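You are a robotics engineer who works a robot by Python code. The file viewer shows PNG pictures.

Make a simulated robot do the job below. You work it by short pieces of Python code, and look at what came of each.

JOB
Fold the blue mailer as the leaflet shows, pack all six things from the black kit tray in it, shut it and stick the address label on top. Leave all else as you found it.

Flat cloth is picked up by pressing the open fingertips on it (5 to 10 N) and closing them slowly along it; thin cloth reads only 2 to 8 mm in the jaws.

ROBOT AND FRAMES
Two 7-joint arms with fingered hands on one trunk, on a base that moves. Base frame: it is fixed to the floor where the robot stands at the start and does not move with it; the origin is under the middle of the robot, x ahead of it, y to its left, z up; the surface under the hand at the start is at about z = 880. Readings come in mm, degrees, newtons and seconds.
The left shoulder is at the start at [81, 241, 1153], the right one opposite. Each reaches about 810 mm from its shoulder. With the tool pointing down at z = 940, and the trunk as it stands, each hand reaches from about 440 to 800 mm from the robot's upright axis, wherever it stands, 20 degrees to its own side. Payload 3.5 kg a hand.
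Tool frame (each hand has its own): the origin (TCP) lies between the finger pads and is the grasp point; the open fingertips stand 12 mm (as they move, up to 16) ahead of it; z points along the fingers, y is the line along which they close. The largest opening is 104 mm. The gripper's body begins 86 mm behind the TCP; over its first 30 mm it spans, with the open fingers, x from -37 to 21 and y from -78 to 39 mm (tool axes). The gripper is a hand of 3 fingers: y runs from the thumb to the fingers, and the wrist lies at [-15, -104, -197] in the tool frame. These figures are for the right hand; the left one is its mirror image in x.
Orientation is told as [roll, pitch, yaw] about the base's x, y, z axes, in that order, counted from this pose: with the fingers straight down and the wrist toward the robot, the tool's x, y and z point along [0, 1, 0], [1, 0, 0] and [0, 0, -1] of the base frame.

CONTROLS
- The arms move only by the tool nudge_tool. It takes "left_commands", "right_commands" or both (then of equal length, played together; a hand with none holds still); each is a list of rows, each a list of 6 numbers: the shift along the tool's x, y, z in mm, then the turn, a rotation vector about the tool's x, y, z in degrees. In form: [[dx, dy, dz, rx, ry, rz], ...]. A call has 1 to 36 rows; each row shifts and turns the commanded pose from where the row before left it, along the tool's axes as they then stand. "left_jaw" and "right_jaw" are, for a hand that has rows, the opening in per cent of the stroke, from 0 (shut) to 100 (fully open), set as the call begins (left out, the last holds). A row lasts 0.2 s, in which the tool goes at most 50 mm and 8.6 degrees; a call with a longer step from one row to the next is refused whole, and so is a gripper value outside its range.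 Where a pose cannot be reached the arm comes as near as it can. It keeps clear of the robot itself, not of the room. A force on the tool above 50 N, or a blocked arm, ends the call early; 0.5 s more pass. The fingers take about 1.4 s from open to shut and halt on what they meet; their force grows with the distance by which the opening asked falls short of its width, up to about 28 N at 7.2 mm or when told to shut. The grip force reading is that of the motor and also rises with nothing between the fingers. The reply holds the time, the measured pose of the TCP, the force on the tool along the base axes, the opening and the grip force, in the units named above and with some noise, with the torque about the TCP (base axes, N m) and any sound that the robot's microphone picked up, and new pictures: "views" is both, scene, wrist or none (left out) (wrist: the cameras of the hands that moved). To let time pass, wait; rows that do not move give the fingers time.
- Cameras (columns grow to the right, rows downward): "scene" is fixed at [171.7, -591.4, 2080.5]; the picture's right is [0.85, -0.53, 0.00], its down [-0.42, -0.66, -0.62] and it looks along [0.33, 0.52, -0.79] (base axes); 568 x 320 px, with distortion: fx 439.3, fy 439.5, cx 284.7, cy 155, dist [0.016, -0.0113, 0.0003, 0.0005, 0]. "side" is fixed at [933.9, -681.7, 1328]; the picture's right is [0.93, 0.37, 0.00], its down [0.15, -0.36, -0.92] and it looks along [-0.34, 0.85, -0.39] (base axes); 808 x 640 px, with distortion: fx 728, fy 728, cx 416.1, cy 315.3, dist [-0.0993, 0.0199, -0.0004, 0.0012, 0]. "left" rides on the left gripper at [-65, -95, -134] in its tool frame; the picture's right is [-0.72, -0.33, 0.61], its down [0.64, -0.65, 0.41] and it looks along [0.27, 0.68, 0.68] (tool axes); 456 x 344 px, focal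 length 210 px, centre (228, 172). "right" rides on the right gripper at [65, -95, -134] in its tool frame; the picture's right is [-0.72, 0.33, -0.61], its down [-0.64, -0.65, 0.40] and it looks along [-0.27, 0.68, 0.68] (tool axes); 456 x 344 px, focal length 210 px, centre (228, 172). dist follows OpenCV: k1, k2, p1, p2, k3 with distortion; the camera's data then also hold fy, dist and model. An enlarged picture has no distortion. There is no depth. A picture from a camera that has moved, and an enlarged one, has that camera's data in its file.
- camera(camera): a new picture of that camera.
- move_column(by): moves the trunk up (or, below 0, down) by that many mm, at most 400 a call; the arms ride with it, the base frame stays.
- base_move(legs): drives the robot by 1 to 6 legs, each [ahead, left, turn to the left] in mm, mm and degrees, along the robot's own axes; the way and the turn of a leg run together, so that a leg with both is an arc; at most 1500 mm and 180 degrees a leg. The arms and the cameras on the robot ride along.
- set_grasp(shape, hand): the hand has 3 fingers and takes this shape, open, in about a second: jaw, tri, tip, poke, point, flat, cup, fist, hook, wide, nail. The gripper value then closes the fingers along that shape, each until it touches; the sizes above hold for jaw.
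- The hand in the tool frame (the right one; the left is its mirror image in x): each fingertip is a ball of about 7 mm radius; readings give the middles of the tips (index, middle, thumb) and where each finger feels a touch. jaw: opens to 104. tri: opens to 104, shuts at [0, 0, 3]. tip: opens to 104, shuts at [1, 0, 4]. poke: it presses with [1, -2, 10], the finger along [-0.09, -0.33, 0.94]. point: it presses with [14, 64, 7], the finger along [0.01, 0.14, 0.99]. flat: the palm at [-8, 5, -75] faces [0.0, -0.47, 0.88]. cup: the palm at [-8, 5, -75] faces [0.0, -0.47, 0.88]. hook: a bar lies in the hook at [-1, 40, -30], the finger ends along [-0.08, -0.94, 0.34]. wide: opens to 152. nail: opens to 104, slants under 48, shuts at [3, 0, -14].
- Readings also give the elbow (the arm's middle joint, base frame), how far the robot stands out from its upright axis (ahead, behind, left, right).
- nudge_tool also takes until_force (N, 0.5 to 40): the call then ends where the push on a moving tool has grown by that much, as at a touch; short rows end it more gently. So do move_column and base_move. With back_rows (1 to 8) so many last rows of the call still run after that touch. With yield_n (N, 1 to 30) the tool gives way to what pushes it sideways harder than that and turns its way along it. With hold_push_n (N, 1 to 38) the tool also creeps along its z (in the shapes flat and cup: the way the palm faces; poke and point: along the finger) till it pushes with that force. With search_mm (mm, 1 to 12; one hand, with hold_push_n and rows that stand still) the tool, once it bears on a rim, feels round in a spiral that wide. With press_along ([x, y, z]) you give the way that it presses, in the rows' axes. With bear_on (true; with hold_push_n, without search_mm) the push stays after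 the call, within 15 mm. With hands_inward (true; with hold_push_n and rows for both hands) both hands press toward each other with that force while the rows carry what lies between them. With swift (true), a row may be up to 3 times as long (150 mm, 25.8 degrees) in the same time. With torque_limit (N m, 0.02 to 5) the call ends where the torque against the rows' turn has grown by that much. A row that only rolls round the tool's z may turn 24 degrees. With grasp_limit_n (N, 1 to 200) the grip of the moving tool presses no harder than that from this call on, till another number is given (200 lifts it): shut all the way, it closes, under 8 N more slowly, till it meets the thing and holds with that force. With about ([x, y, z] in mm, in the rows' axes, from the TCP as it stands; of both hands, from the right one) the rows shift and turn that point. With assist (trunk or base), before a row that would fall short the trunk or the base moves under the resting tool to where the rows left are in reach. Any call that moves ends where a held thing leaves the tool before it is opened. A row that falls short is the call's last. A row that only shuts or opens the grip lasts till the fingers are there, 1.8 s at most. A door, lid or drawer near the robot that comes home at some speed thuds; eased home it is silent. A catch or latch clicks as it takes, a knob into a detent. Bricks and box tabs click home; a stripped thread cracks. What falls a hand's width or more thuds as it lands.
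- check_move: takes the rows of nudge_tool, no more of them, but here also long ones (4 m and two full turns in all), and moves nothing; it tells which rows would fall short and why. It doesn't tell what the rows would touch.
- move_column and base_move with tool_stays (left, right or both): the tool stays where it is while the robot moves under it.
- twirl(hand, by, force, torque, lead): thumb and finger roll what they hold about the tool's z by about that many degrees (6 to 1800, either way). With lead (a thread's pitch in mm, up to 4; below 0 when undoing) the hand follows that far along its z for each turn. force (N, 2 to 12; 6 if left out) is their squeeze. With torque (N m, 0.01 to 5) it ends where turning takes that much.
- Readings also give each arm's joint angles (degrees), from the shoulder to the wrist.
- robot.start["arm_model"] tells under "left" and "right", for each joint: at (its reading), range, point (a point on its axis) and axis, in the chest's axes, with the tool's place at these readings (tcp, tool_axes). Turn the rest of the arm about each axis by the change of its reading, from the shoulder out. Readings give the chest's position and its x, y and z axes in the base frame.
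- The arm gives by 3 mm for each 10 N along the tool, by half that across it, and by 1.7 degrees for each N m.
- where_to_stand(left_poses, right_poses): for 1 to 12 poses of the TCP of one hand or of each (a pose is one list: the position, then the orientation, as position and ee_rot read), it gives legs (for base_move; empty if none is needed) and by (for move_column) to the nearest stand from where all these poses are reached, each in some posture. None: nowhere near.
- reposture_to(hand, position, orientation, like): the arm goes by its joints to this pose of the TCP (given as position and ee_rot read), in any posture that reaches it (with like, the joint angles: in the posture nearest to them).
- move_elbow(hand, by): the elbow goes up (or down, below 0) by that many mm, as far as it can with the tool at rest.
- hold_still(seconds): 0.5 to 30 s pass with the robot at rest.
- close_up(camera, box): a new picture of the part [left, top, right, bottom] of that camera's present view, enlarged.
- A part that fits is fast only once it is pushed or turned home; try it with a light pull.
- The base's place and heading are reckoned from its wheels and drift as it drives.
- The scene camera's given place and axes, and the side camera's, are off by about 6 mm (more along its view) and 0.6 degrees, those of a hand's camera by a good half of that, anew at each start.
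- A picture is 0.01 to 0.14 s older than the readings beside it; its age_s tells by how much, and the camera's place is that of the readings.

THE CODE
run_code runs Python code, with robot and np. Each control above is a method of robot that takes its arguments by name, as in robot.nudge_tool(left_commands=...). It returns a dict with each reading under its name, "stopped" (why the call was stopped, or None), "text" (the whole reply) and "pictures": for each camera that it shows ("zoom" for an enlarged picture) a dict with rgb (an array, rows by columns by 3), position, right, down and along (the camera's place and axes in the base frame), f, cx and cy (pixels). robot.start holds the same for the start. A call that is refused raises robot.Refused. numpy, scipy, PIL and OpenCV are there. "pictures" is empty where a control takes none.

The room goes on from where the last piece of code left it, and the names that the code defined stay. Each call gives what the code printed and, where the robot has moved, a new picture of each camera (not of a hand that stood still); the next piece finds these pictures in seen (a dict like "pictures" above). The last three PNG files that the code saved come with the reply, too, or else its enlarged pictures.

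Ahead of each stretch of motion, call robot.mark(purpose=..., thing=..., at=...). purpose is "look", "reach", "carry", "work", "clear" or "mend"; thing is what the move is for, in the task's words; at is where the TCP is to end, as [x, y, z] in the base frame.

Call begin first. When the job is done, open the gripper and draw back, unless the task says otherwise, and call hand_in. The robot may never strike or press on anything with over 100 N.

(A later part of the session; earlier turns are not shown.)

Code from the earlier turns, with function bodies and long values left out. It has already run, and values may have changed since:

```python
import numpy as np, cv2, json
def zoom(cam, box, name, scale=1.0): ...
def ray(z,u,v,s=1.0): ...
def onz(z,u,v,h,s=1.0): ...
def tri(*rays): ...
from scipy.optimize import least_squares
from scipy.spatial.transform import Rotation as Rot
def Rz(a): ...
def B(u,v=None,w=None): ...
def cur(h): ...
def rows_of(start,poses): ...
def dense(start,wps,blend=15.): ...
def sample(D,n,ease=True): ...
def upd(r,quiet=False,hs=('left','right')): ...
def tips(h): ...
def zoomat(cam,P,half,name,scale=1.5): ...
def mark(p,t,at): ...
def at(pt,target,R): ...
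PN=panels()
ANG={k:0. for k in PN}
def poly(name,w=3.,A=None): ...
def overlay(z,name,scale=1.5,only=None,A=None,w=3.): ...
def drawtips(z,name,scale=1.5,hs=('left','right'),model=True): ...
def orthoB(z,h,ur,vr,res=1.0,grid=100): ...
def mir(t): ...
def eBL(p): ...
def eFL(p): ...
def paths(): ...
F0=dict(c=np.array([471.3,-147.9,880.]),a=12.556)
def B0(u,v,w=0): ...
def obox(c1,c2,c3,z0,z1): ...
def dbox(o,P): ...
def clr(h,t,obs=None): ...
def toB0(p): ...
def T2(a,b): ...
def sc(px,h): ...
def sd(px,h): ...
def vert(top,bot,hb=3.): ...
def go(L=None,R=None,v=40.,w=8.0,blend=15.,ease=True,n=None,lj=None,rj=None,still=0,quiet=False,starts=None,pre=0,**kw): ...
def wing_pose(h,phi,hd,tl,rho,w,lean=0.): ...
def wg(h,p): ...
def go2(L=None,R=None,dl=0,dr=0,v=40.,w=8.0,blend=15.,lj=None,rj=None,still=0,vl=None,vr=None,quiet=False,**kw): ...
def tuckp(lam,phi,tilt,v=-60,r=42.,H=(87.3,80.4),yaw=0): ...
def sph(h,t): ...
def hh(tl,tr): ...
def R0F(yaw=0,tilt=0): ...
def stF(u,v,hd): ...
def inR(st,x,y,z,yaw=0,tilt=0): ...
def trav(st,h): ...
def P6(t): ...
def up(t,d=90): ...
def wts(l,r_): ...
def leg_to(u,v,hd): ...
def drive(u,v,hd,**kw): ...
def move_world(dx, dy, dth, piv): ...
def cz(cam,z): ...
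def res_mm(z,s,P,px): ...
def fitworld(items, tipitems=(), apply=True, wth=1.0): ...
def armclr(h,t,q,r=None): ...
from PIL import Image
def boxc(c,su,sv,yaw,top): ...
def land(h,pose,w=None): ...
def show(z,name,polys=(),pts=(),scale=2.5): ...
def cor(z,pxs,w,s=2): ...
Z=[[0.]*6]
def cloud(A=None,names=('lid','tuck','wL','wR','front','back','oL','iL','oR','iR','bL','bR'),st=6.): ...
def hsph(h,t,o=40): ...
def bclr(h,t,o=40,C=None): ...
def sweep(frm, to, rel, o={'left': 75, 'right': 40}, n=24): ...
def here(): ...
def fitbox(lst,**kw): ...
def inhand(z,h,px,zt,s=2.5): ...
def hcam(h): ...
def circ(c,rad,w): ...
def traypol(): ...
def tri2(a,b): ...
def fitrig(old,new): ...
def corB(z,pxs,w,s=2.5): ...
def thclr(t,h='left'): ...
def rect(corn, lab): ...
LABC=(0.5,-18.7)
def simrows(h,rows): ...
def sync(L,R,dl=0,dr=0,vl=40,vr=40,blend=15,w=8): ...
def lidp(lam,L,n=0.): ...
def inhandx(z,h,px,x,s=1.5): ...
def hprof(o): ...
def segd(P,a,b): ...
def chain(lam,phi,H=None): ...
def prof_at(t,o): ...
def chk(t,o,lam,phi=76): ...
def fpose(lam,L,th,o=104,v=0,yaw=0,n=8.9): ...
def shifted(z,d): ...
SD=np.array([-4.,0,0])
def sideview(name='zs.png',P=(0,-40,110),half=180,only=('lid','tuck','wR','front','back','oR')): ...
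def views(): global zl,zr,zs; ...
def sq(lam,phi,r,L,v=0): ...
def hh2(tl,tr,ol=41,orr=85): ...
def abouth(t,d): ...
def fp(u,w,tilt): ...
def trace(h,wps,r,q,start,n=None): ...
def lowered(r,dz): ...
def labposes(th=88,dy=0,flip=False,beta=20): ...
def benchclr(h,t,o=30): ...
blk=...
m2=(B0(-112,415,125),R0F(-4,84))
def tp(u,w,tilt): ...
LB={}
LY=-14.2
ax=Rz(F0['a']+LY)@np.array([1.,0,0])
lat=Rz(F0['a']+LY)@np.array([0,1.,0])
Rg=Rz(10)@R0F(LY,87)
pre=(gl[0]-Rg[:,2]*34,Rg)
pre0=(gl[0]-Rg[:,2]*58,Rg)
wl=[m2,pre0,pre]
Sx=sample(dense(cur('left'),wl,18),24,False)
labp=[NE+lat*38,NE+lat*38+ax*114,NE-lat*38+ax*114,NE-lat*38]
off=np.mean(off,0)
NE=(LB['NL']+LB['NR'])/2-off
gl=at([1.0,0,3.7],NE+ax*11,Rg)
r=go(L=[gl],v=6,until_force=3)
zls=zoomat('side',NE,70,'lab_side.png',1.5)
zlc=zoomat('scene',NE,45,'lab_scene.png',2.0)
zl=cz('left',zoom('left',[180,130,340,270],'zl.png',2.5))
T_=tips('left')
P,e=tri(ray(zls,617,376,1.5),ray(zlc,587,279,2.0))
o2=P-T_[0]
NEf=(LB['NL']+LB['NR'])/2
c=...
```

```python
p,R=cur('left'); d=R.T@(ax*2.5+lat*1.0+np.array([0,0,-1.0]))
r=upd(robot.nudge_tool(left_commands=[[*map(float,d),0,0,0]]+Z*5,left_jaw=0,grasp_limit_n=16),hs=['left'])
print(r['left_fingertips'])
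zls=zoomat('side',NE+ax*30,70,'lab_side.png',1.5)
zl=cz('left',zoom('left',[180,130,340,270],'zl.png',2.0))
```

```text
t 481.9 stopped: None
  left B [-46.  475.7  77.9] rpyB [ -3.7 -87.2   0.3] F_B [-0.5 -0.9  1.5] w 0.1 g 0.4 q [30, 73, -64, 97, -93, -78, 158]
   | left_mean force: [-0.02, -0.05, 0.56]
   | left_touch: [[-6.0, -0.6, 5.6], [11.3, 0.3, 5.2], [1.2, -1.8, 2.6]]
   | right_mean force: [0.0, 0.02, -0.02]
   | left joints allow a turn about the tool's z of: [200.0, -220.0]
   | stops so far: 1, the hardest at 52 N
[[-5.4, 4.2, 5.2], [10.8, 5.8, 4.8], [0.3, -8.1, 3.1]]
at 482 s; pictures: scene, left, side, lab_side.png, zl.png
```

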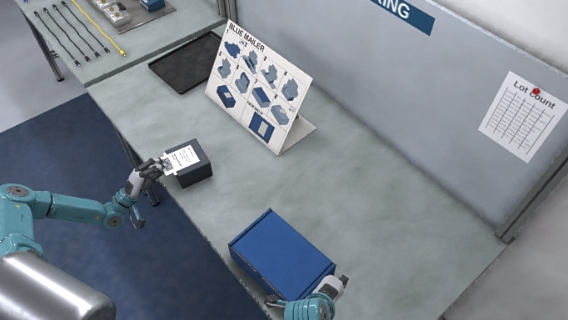

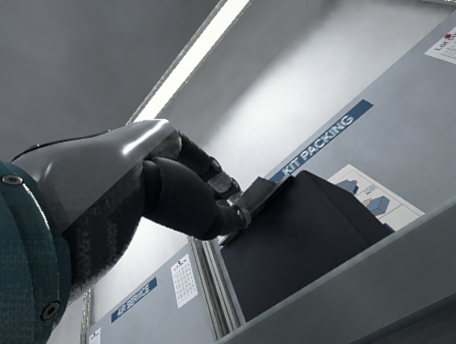

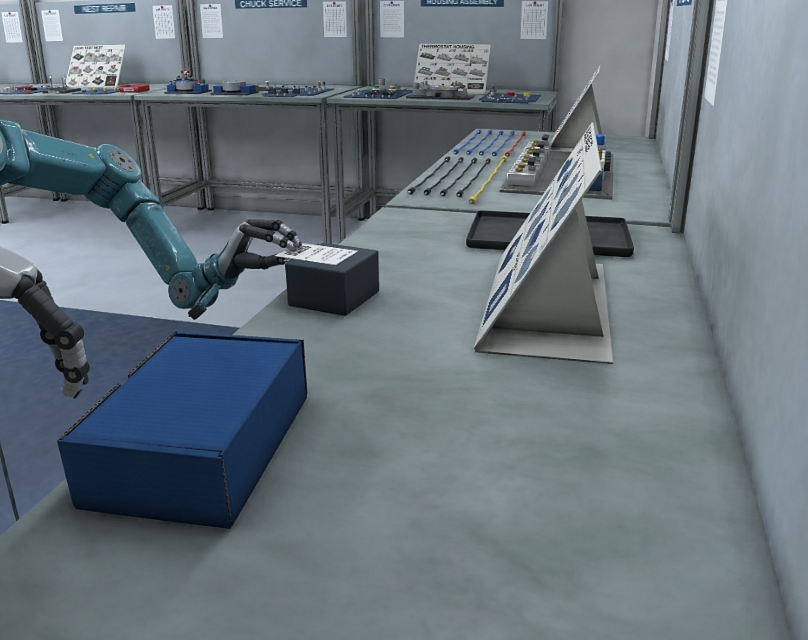

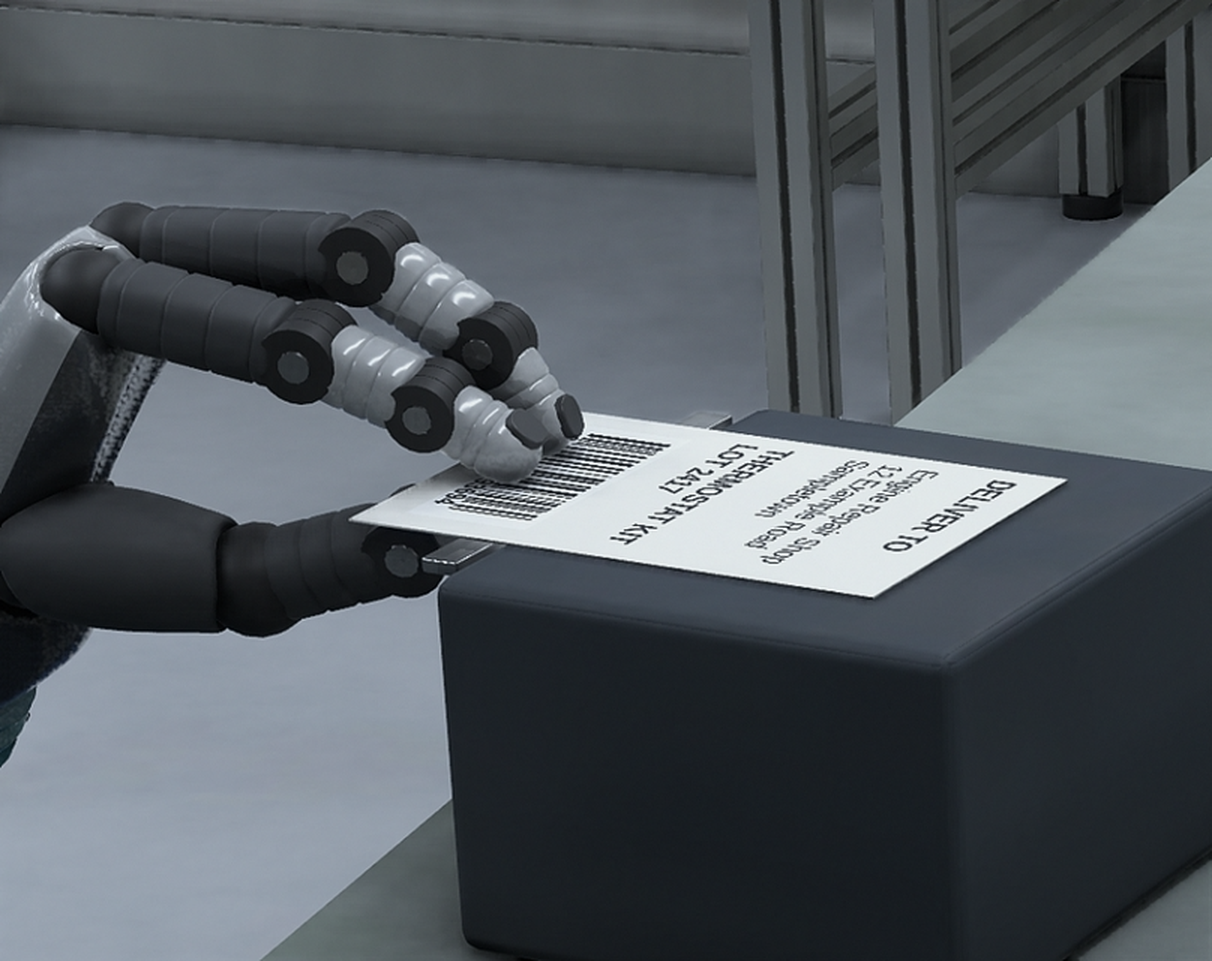

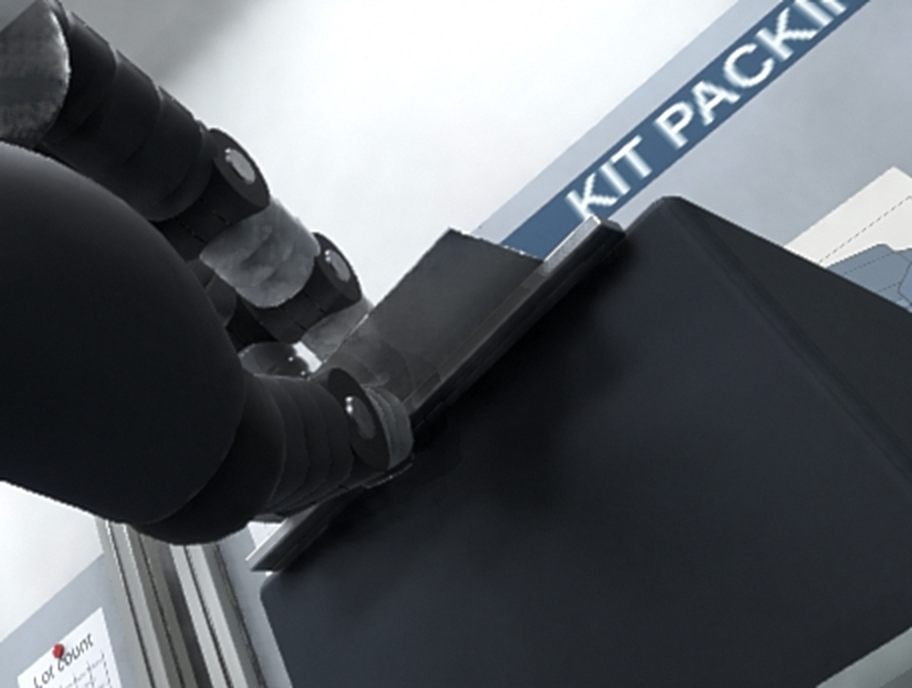

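```python
mark('carry','address label to the lid',B([-47,LABC[1],116]))
p,R=cur('left'); d=R.T@(-ax*2.2+np.array([0,0,4.0]))
r=upd(robot.nudge_tool(left_commands=Z*2+[[*map(float,d),0,0,0]]*7,until_force=7),hs=['left'])
print(r['left_fingertips'])
zls=zoomat('side',NE+ax*30+[0,0,15],75,'lab_side.png',1.5)
zlc=zoomat('scene',NE+ax*30+[0,0,15],45,'lab_scene.png',2.0)
zl=cz('left',zoom('left',[180,130,340,270],'zl.png',2.5))
```

```text
t 484.2 stopped: None
  left B [-60.5 479.4 104.8] rpyB [ -3.9 -87.1   0.5] F_B [-0.3 -0.2 -0.3] w 0.1 g 16.5 q [28, 80, -63, 104, -90, -78, 157]
   | left_touch: [[-10.0, -2.8, 3.1], [12.3, 0.3, 3.7], [-1.1, -3.1, 2.4]]
   | left joints allow a turn about the tool's z of: [210.0, -210.0]
   | stops so far: 1, the hardest at 52 N
[[-9.4, 0.7, 3.7], [11.5, 4.0, 4.1], [-0.3, -6.9, 2.7]]
at 484 s; pictures: scene, left, side, lab_side.png, lab_scene.png, zl.png
```

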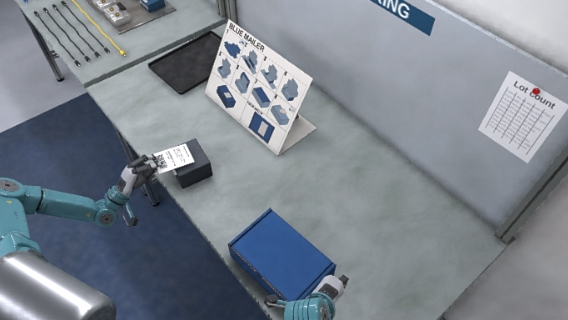

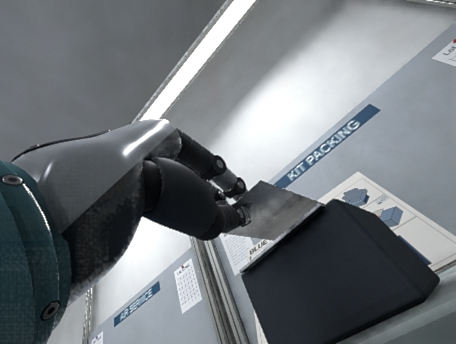

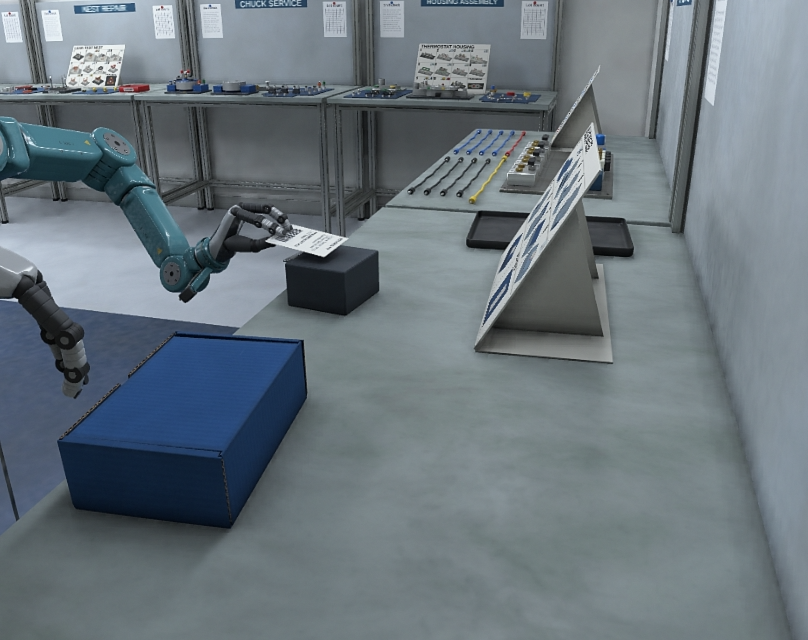

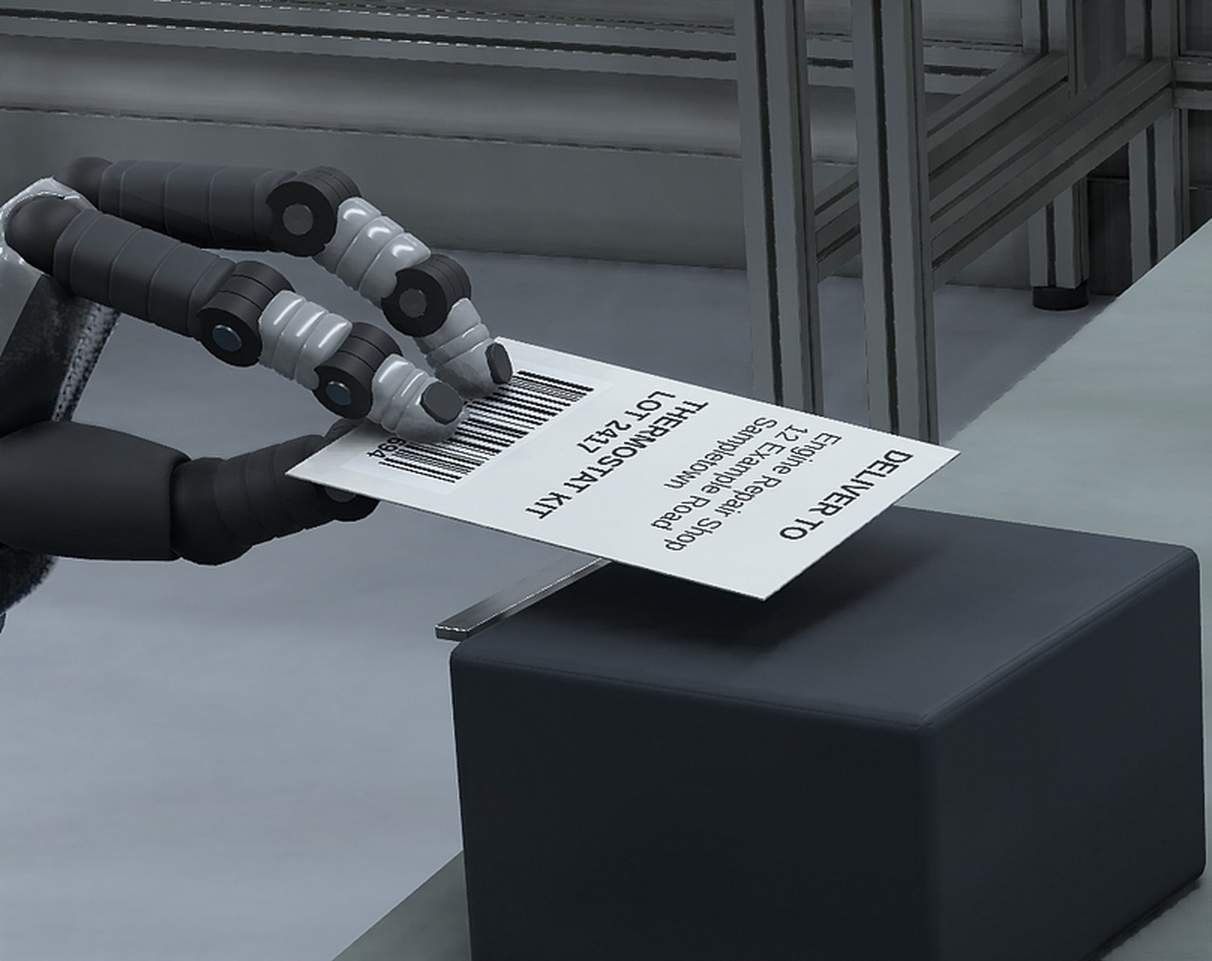

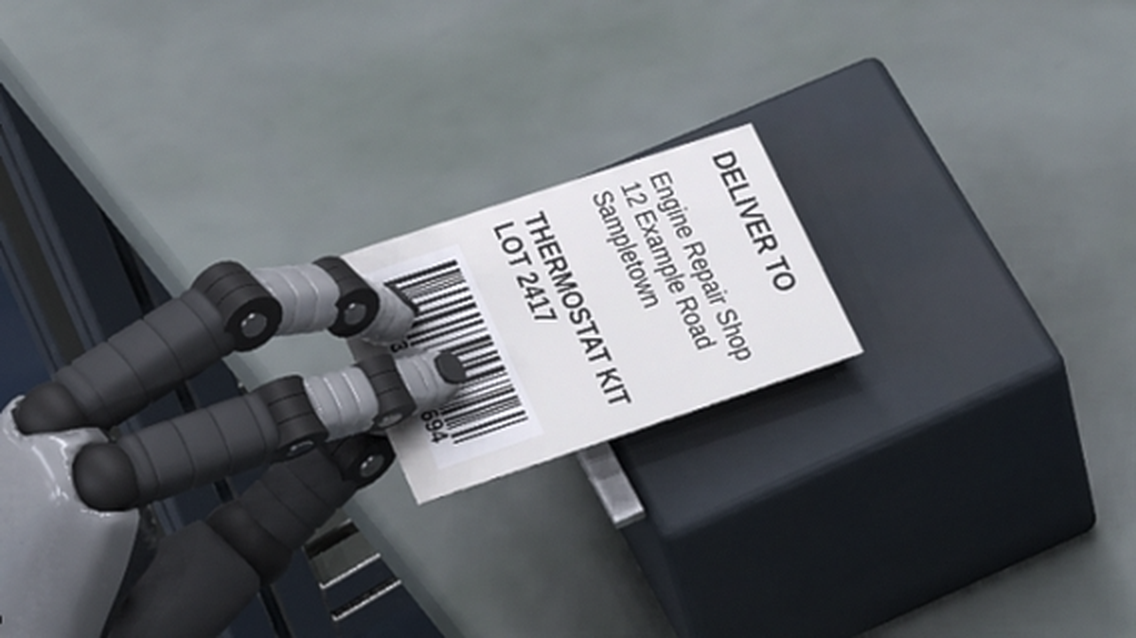

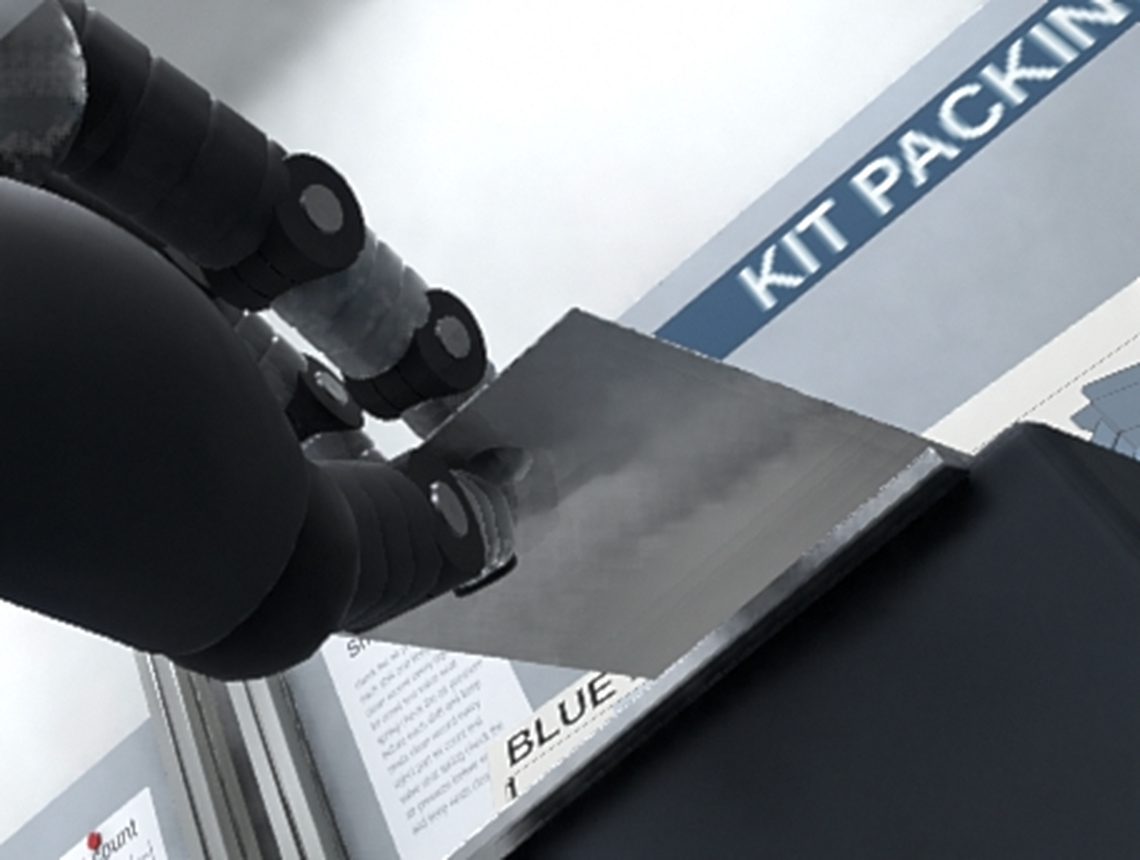

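```python
LCn={'NL':(-57,38),'FL':(57,38),'FR':(57,-38),'NR':(-57,-38)}
def fitlabel(obs,P0,R0_,offs):
    # obs: (z,scale,corner,px,fixed?) ; returns centre and axes in the left hand's reckoning
    def f(x):
        R=Rot.from_rotvec(x[3:]).as_matrix()@R0_; out=[]
        for z,s,k,px,fx in obs:
            P=P0+x[:3]+R@np.array([*LCn[k],0.])+(offs if fx else 0); out+=list(res_mm(z,s,P,np.array(px,float)))
        return np.array(out)
    o=least_squares(f,np.zeros(6)); print('res',np.round(o.fun,1)); return P0+o.x[:3],Rot.from_rotvec(o.x[3:]).as_matrix()@R0_
obs=[(zls,1.5,'NL',(499,338),1),(zls,1.5,'FL',(960,452),1),(zls,1.5,'FR',(765,600),1),(zls,1.5,'NR',(285,473),1),(zlc,2.0,'FL',(751,124),1),(zlc,2.0,'FR',(863,351),1),(zlc,2.0,'NR',(418,503),1),(zl,2.5,'NR',(575,308),0),(zl,2.5,'NL',(340,634),0)]
Pl,Rl=fitlabel(obs,NE+ax*42+[0,0,22],Rz(F0['a']+LY),o2)
p,R=cur('left'); LIH=((Pl-p)@R,R.T@Rl); print('label centre',toB0(Pl),'rpy',Rot.from_matrix(Rz(-F0['a'])@Rl).as_euler('xyz',degrees=True),'in hand',LIH[0])
zs=zoomat('side',B([0,0,60]),150,'zs.png',1.5); zc=zoomat('scene',B([0,0,80]),70,'zc.png',2.0)
zr=cz('right',zoom('right',[0,0,320,242],'zr.png',2.5))
```

```text
res [  1.5   4.4   0.6   0.8  -1.3  -1.9   0.3   2.    4.8   0.5   3.3   0.1   2.9   0.8   0.7  -2.  -15.1  -2.2]
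label centre [-22.7 464.   98.1] rpy [  5.2   3.  -17.4] in hand [-13.6  -4.3  49.6]
at 484 s; pictures: zs.png, zc.png, zr.png
```

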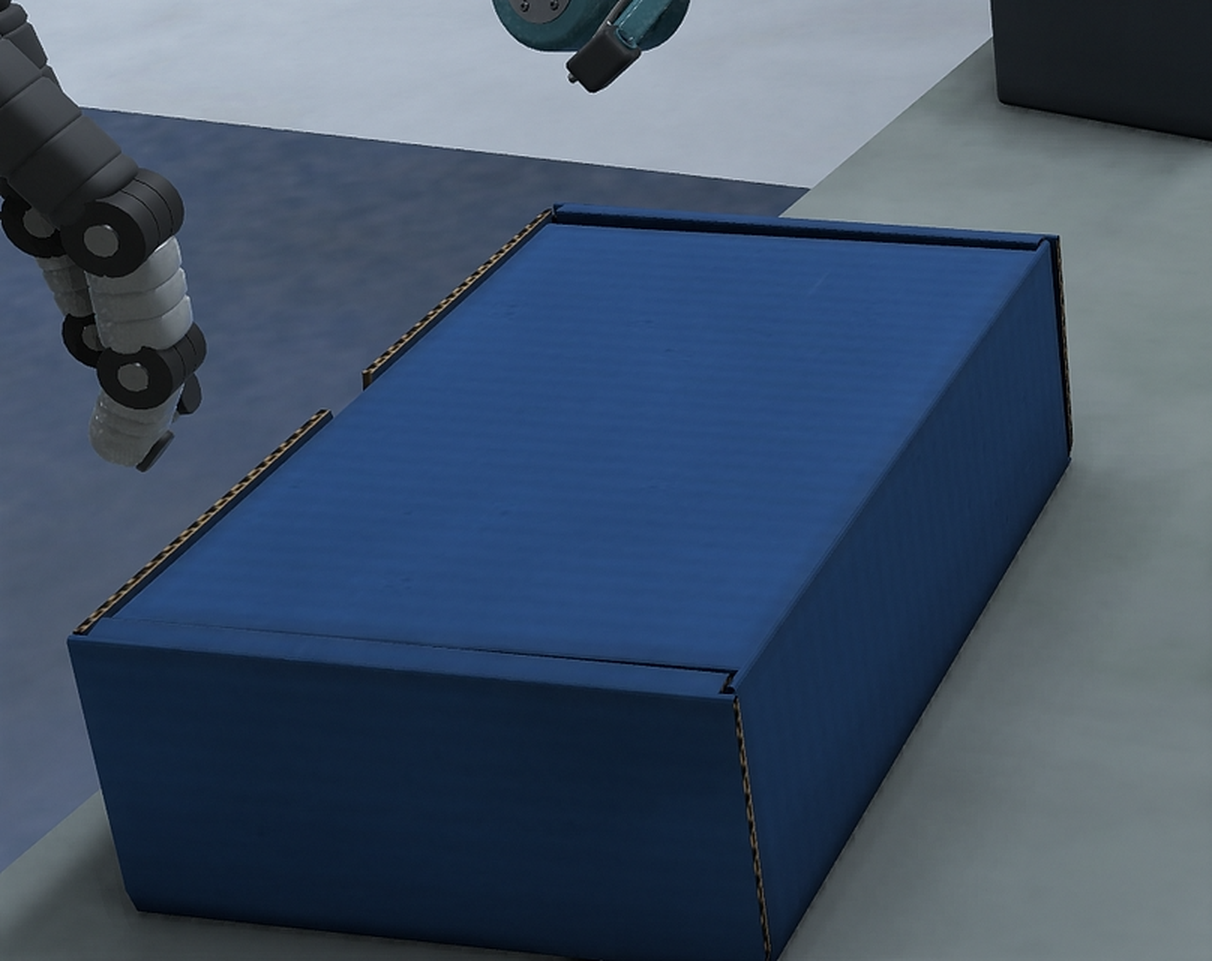

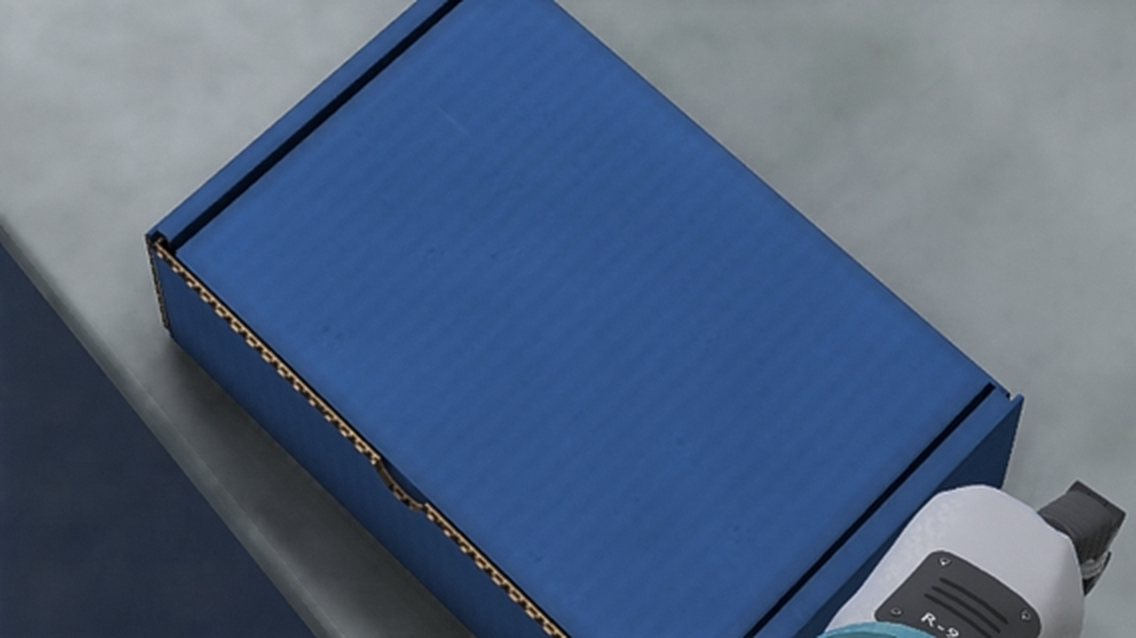

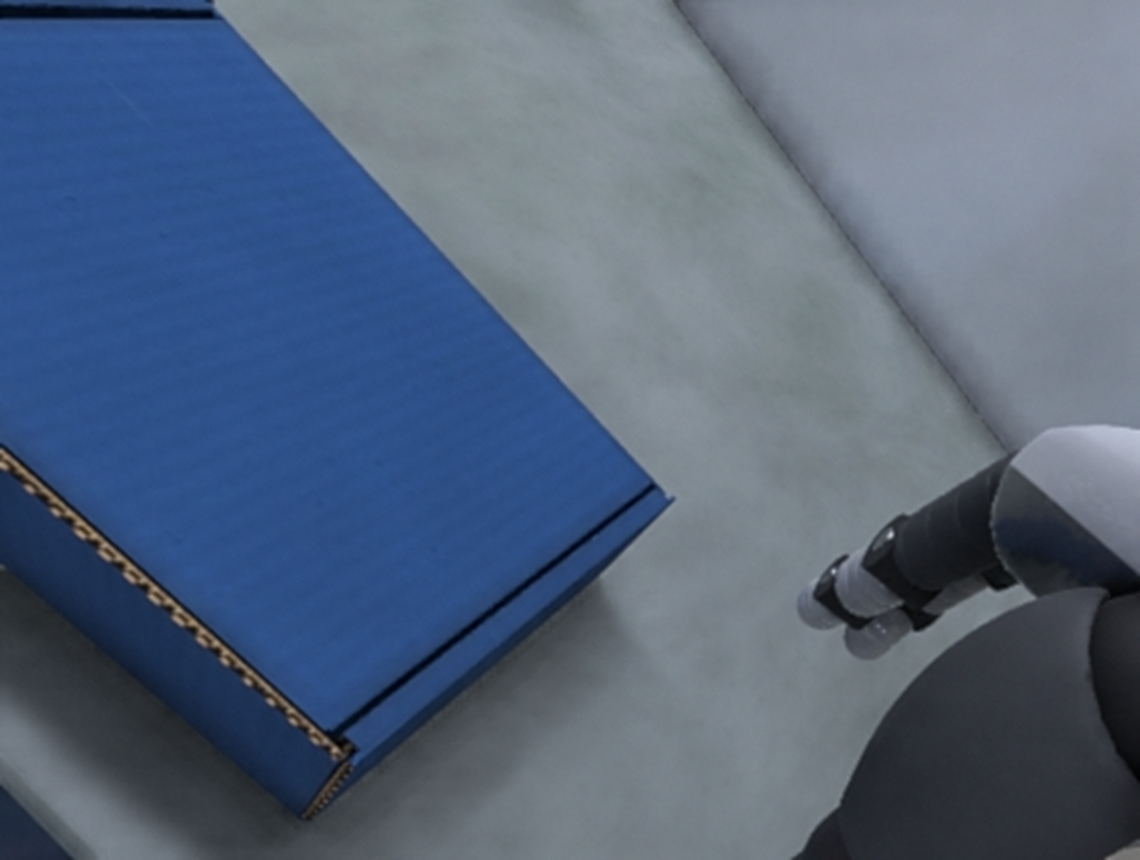

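```python
p,R=cur('left')
P0=p+R@np.array([0,0,46.]); RL0=Rz(F0['a']-17.5)
for n in (7,8):
    c,Rl=fitlabel(obs[:n],P0,RL0,np.array(o2))
    e=Rot.from_matrix(Rz(-F0['a'])@Rl).as_euler('xyz',degrees=True)
    print(n,toB0(c).round(1),e.round(1),(R.T@(c-p)).round(1)); print((R.T@Rl).round(3))
print(LIH)
zh=hcam('left'); 
show(zh,'a.png',polys=[[c+Rl@np.array([*LCn[k],0]) for k in ('NL','FL','FR','NR')]],pts=tips('left'),scale=2.5)
zls2=zoomat('side',c,70,'b.png',1.5)
zlc2=zoomat('scene',c,50,'c.png',2)
```

```text
res [-0.3  0.  -0.1  0.3 -0.5  0.1 -0.1  0.3  0.1 -0.5 -0.  -0.1  0.2 -0.5]
7 [-24.4 467.9  98. ] [  7.2   5.4 -16.1] [-9.8 -4.4 47.6]
[[-0.2  1.  -0.1]
 [-0.   0.1  1. ]
 [ 1.   0.2  0. ]]
res [-0.3  0.4  0.1  0.1 -0.2  0.4  0.1  1.1  0.2 -0.7  0.2 -0.1  0.6 -0.1 -1.8 -1.1]
8 [-24.2 467.8  97.7] [  7.6   5.1 -16. ] [-9.8 -4.7 47.8]
[[-0.2  1.  -0.2]
 [-0.   0.1  1. ]
 [ 1.   0.2  0. ]]
(array([-13.6,  -4.3,  49.6]), array([[-0.2,  1. , -0.1],
       [-0. ,  0.1,  1. ],
       [ 1. ,  0.2, -0. ]]))
at 484 s; pictures: a.png, b.png, c.png
```

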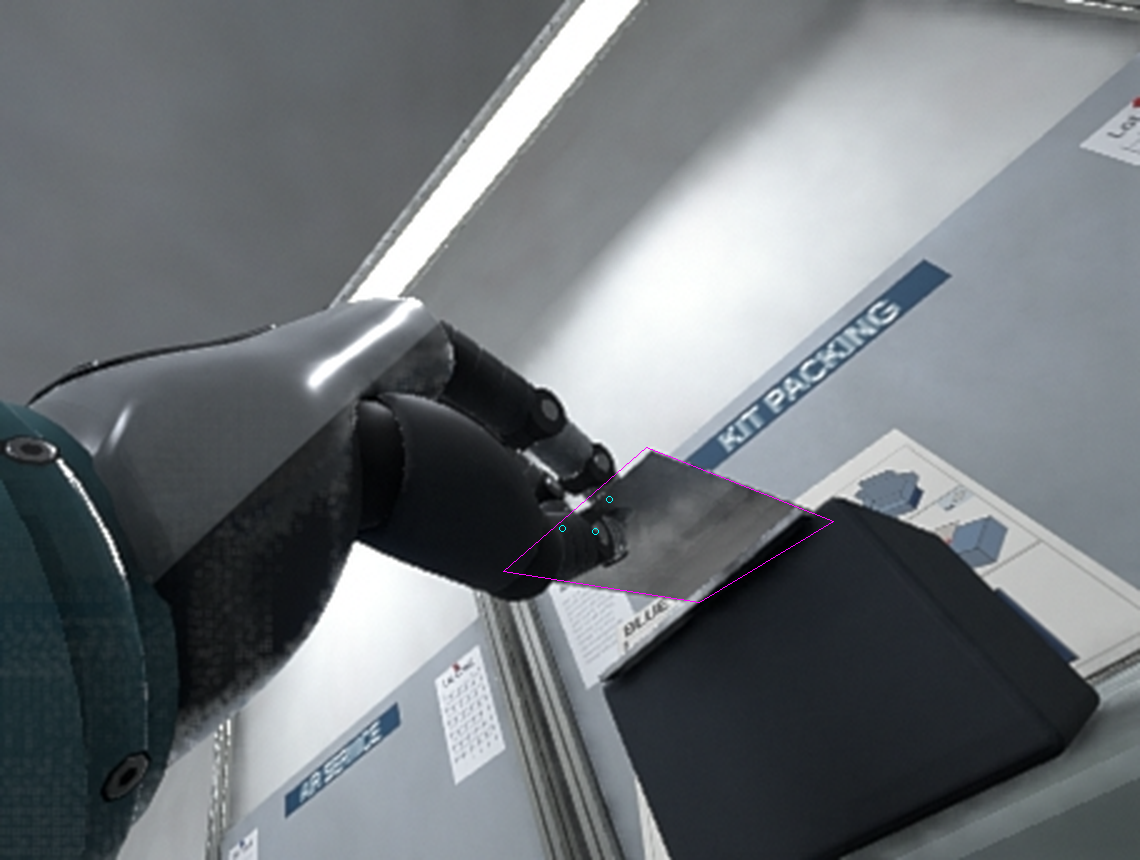

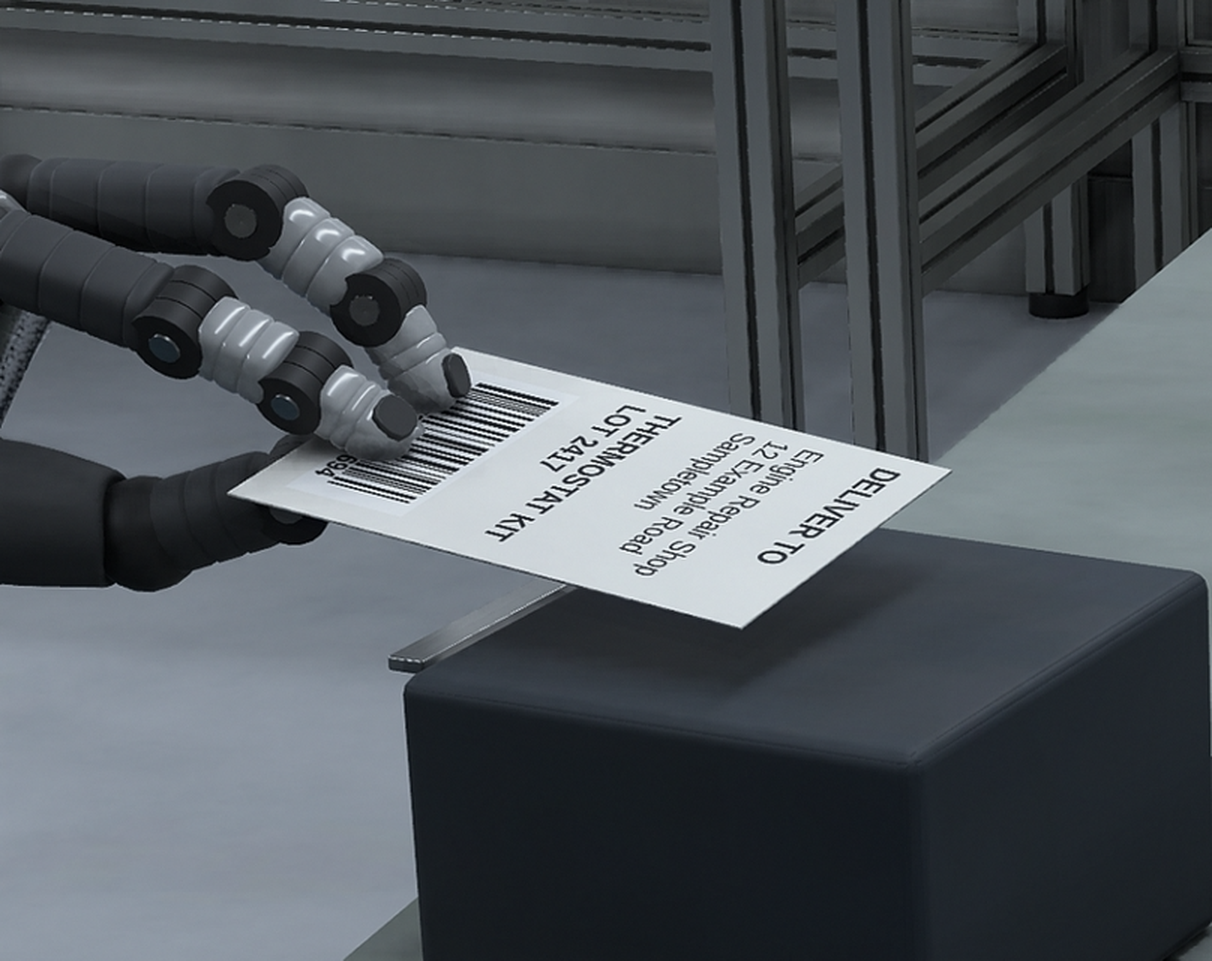

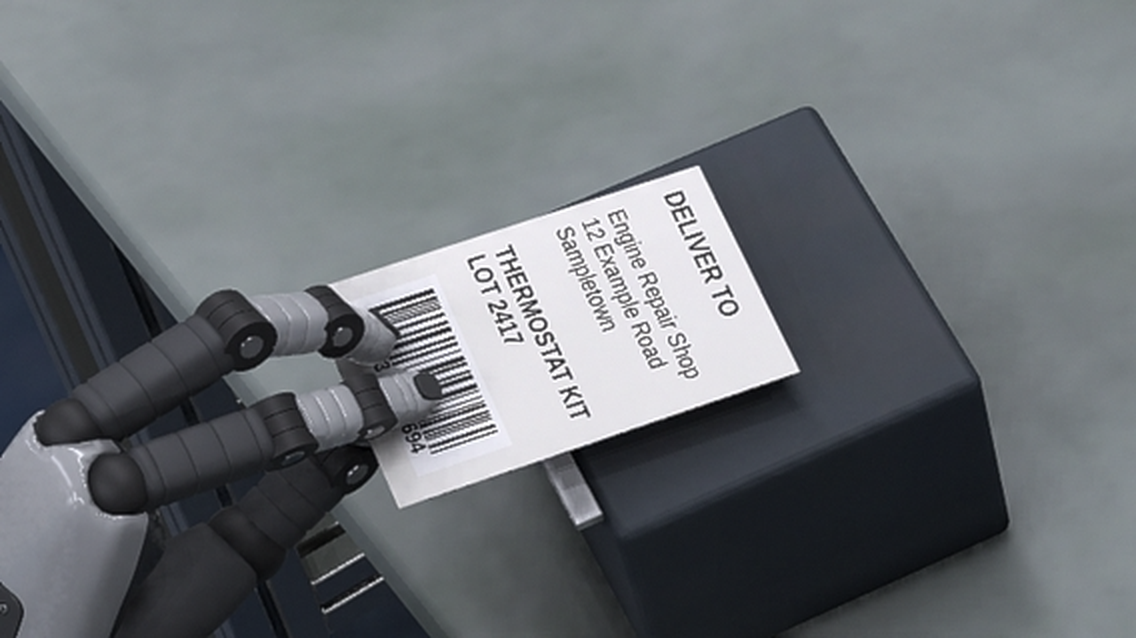

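```python
c,Rl=fitlabel(obs[:7],P0,RL0,np.array(o2))
LIH=(R.T@(c-p),R.T@Rl)
print(np.array2string(LIH[1],precision=3,suppress_small=True))
print(ANG, SD)
for k in PN: 
    if k in ('lid','front','back','base','floor') or True: print(k, np.round(poly(k,3.),1).tolist())
zs=zoomat('side',B(0,0,50),150,'a0.png',1.5); overlay(zs,'a.png',1.5)
zc=zoomat('scene',B(0,0,50),75,'b0.png',2); overlay(zc,'b.png',2)
zr=hcam('right'); overlay(zr,'c.png',2.5)
```

```text
res [-0.3  0.  -0.1  0.3 -0.5  0.1 -0.1  0.3  0.1 -0.5 -0.  -0.1  0.2 -0.5]
[[-0.211  0.967 -0.146]
 [-0.045  0.14   0.989]
 [ 0.977  0.215  0.014]]
{'base': 0.0, 'front': 88.5, 'back': 93.14768895565264, 'lid': 86.85231104434736, 'tuck': 88, 'eFL': 90, 'eBL': 90, 'wL': 95.0, 'oL': 90, 'bL': 90, 'iL': 90, 'eFR': 90, 'eBR': 90, 'wR': 93, 'oR': 90, 'bR': 90, 'iR': 90} [-4.  0.  0.]
base [[-82.5, -124.5, 3.0], [82.5, -124.5, 3.0], [82.5, 124.5, 3.0], [-82.5, 124.5, 3.0]]
front [[-81.0, -123.0, 1.5], [-83.0, -123.0, 78.3], [-83.0, -11.5, 78.3], [-82.8, -7.0, 69.0], [-82.8, 7.0, 69.0], [-83.0, 11.5, 78.3], [-83.0, 123.0, 78.3], [-81.0, 123.0, 1.5]]
back [[81.0, -123.0, 1.4], [76.7, -123.0, 80.3], [76.7, 123.0, 80.3], [81.0, 123.0, 1.4]]
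lid [[78.2, -115.0, 78.9], [-80.3, -115.0, 78.9], [-80.3, 115.0, 78.9], [78.2, 115.0, 78.9]]
tuck [[-78.8, -111.0, 80.3], [-80.7, -111.0, 28.4], [-81.1, -105.0, 15.4], [-81.3, -92.0, 10.4], [-81.3, 92.0, 10.4], [-81.1, 105.0, 15.4], [-80.7, 111.0, 28.4], [-78.8, 111.0, 80.3]]
eFL [[-82.6, 121.0, 5.0], [-9.1, 121.0, 6.9], [-5.2, 121.0, 11.0], [-6.6, 121.0, 62.0], [-28.9, 121.0, 75.4], [-84.5, 121.0, 77.0]]
eBL [[82.3, 121.0, 5.0], [8.9, 121.0, 1.0], [4.7, 121.0, 4.7], [1.9, 121.0, 55.7], [23.1, 121.0, 70.8], [78.4, 121.0, 76.9]]
wL [[75.7, 113.5, 80.5], [71.7, 112.3, 66.6], [59.7, 110.7, 48.6], [39.7, 109.1, 29.7], [10.2, 107.5, 11.8], [-48.3, 107.5, 11.8], [-71.3, 113.5, 80.5]]
oL [[-82.7, 123.0, 1.5], [-82.7, 123.0, 81.0], [82.7, 123.0, 81.0], [82.7, 123.0, 1.5]]
bL [[-77.0, 124.5, 79.5], [-76.0, 116.5, 79.5], [76.0, 116.5, 79.5], [77.0, 124.5, 79.5]]
iL [[-76.0, 118.0, 81.0], [-75.3, 118.0, 6.0], [-59.0, 118.0, 6.0], [-57.0, 118.0, 2.0], [-29.0, 118.0, 2.0], [-27.0, 118.0, 6.0], [27.0, 118.0, 6.0], [29.0, 118.0, 2.0], [57.0, 118.0, 2.0], [59.0, 118.0, 6.0], [75.3, 118.0, 6.0], [76.0, 118.0, 81.0]]
eFR [[-82.6, -121.0, 5.0], [-9.1, -121.0, 6.9], [-5.2, -121.0, 11.0], [-6.6, -121.0, 62.0], [-28.9, -121.0, 75.4], [-84.5, -121.0, 77.0]]
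eBR [[82.3, -121.0, 5.0], [8.9, -121.0, 1.0], [4.7, -121.0, 4.7], [1.9, -121.0, 55.7], [23.1, -121.0, 70.8], [78.4, -121.0, 76.9]]
wR [[75.7, -113.5, 80.5], [71.7, -112.8, 66.5], [59.7, -111.8, 48.5], [39.7, -110.8, 29.5], [10.2, -109.9, 11.6], [-48.3, -109.9, 11.6], [-71.3, -113.5, 80.5]]
oR [[-82.7, -123.0, 1.5], [-82.7, -123.0, 81.0], [82.7, -123.0, 81.0], [82.7, -123.0, 1.5]]
bR [[-77.0, -124.5, 79.5], [-76.0, -116.5, 79.5], [76.0, -116.5, 79.5], [77.0, -124.5, 79.5]]
iR [[-76.0, -118.0, 81.0], [-75.3, -118.0, 6.0], [-59.0, -118.0, 6.0], [-57.0, -118.0, 2.0], [-29.0, -118.0, 2.0], [-27.0, -118.0, 6.0], [27.0, -118.0, 6.0], [29.0, -118.0, 2.0], [57.0, -118.0, 2.0], [59.0, -118.0, 6.0], [75.3, -118.0, 6.0], [76.0, -118.0, 81.0]]
at 484 s; pictures: b0.png, b.png, c.png
```

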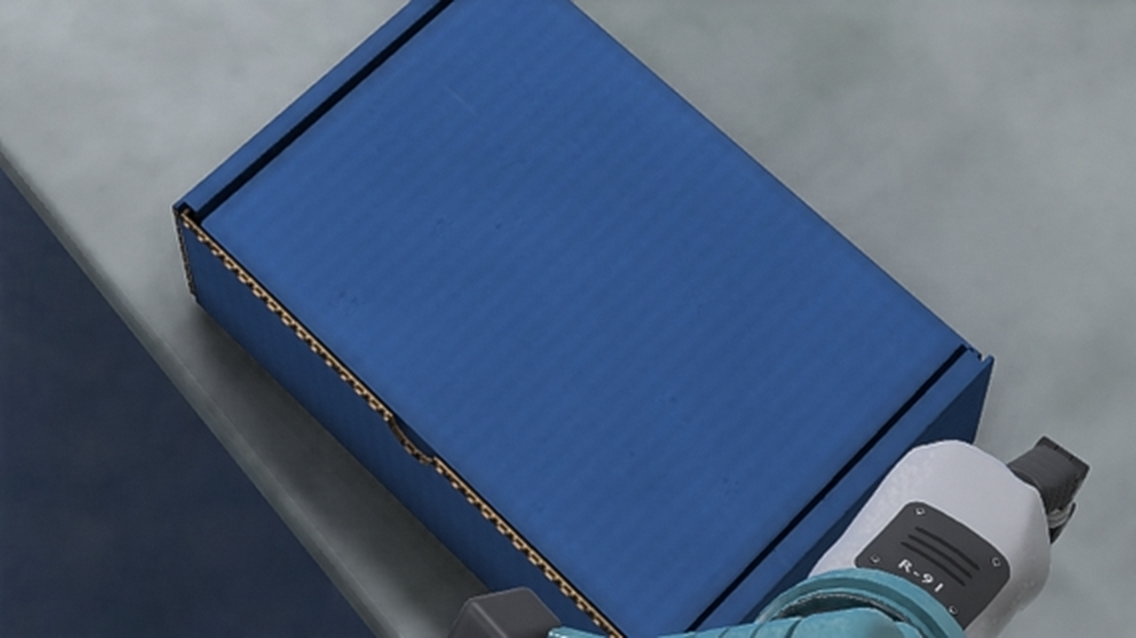

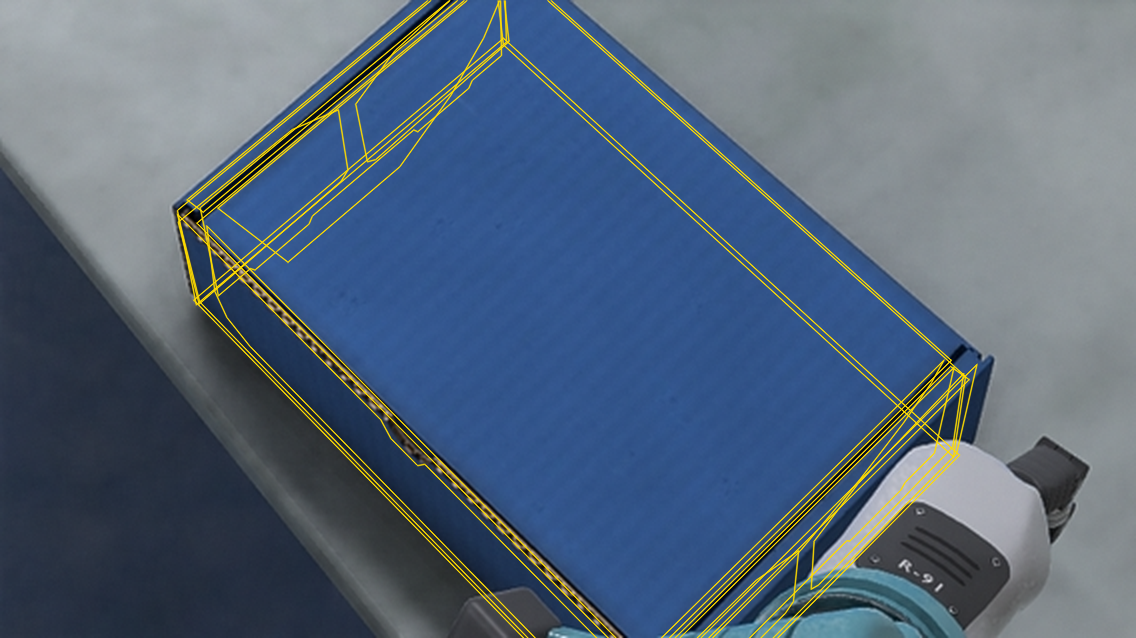

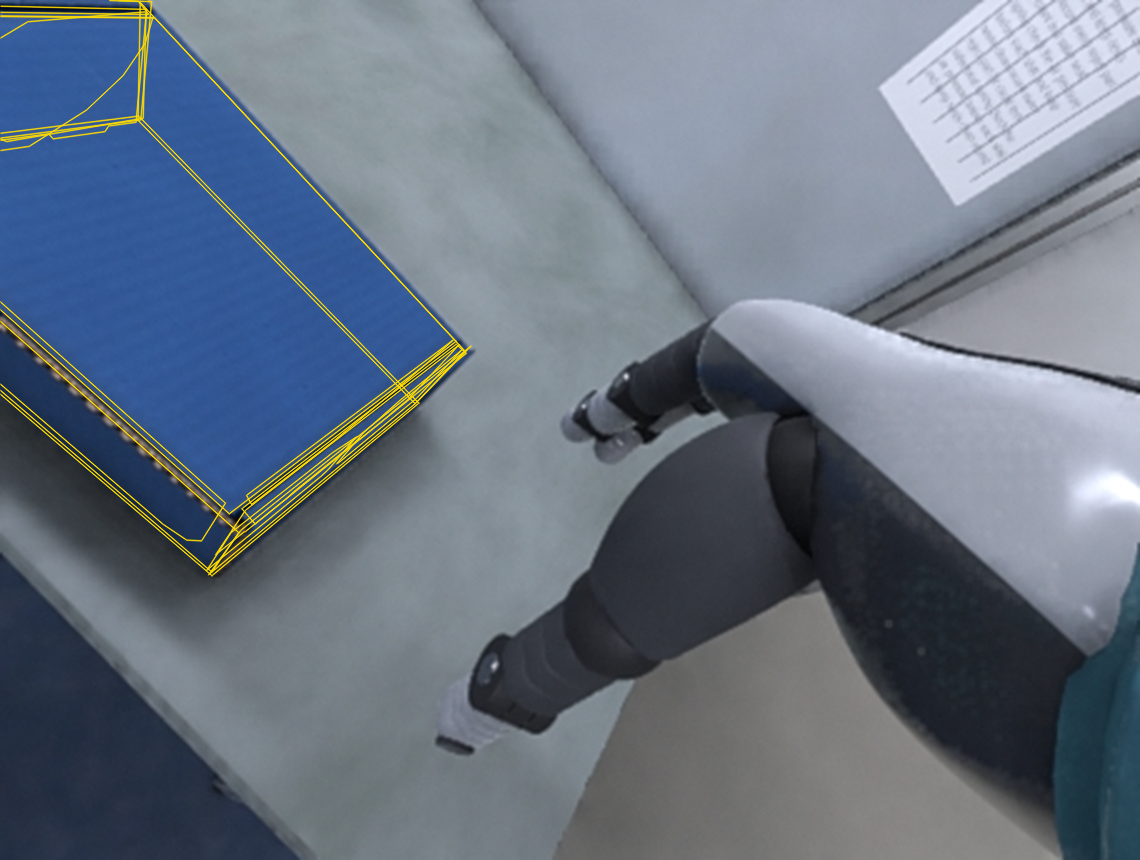

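```python
z1=robot.camera(camera='side')['pictures']['side']; Image.fromarray(z1['rgb']).resize((1212,960),Image.LANCZOS).save('s.png')
z2=robot.camera(camera='scene')['pictures']['scene']; Image.fromarray(z2['rgb']).resize((1136,640),Image.LANCZOS).save('t.png')
overlay(zs,'a.png',1.5)
import glob,os
print(sorted(glob.glob('*.png'),key=os.path.getmtime))
```

```text
['leaf.png', 'leaf2.png', 'tray.png', 'now_scene.png', 'now_left.png', 'now_right.png', 'leaf_s.png', 'leaf_l.png', 'leaf_r.png', 'zr0.png', 'zl0.png', 'n_zs.png', 'n_zr.png', 'n_zl.png', 'd.png', 't2.png', 'lab_side.png', 'lab_scene.png', 'zl.png', 'zs.png', 'zc.png', 'zr.png', 'a0.png', 'b0.png', 'b.png', 'c.png', 's.png', 't.png', 'a.png']
at 484 s; pictures: s.png, t.png, a.png
```

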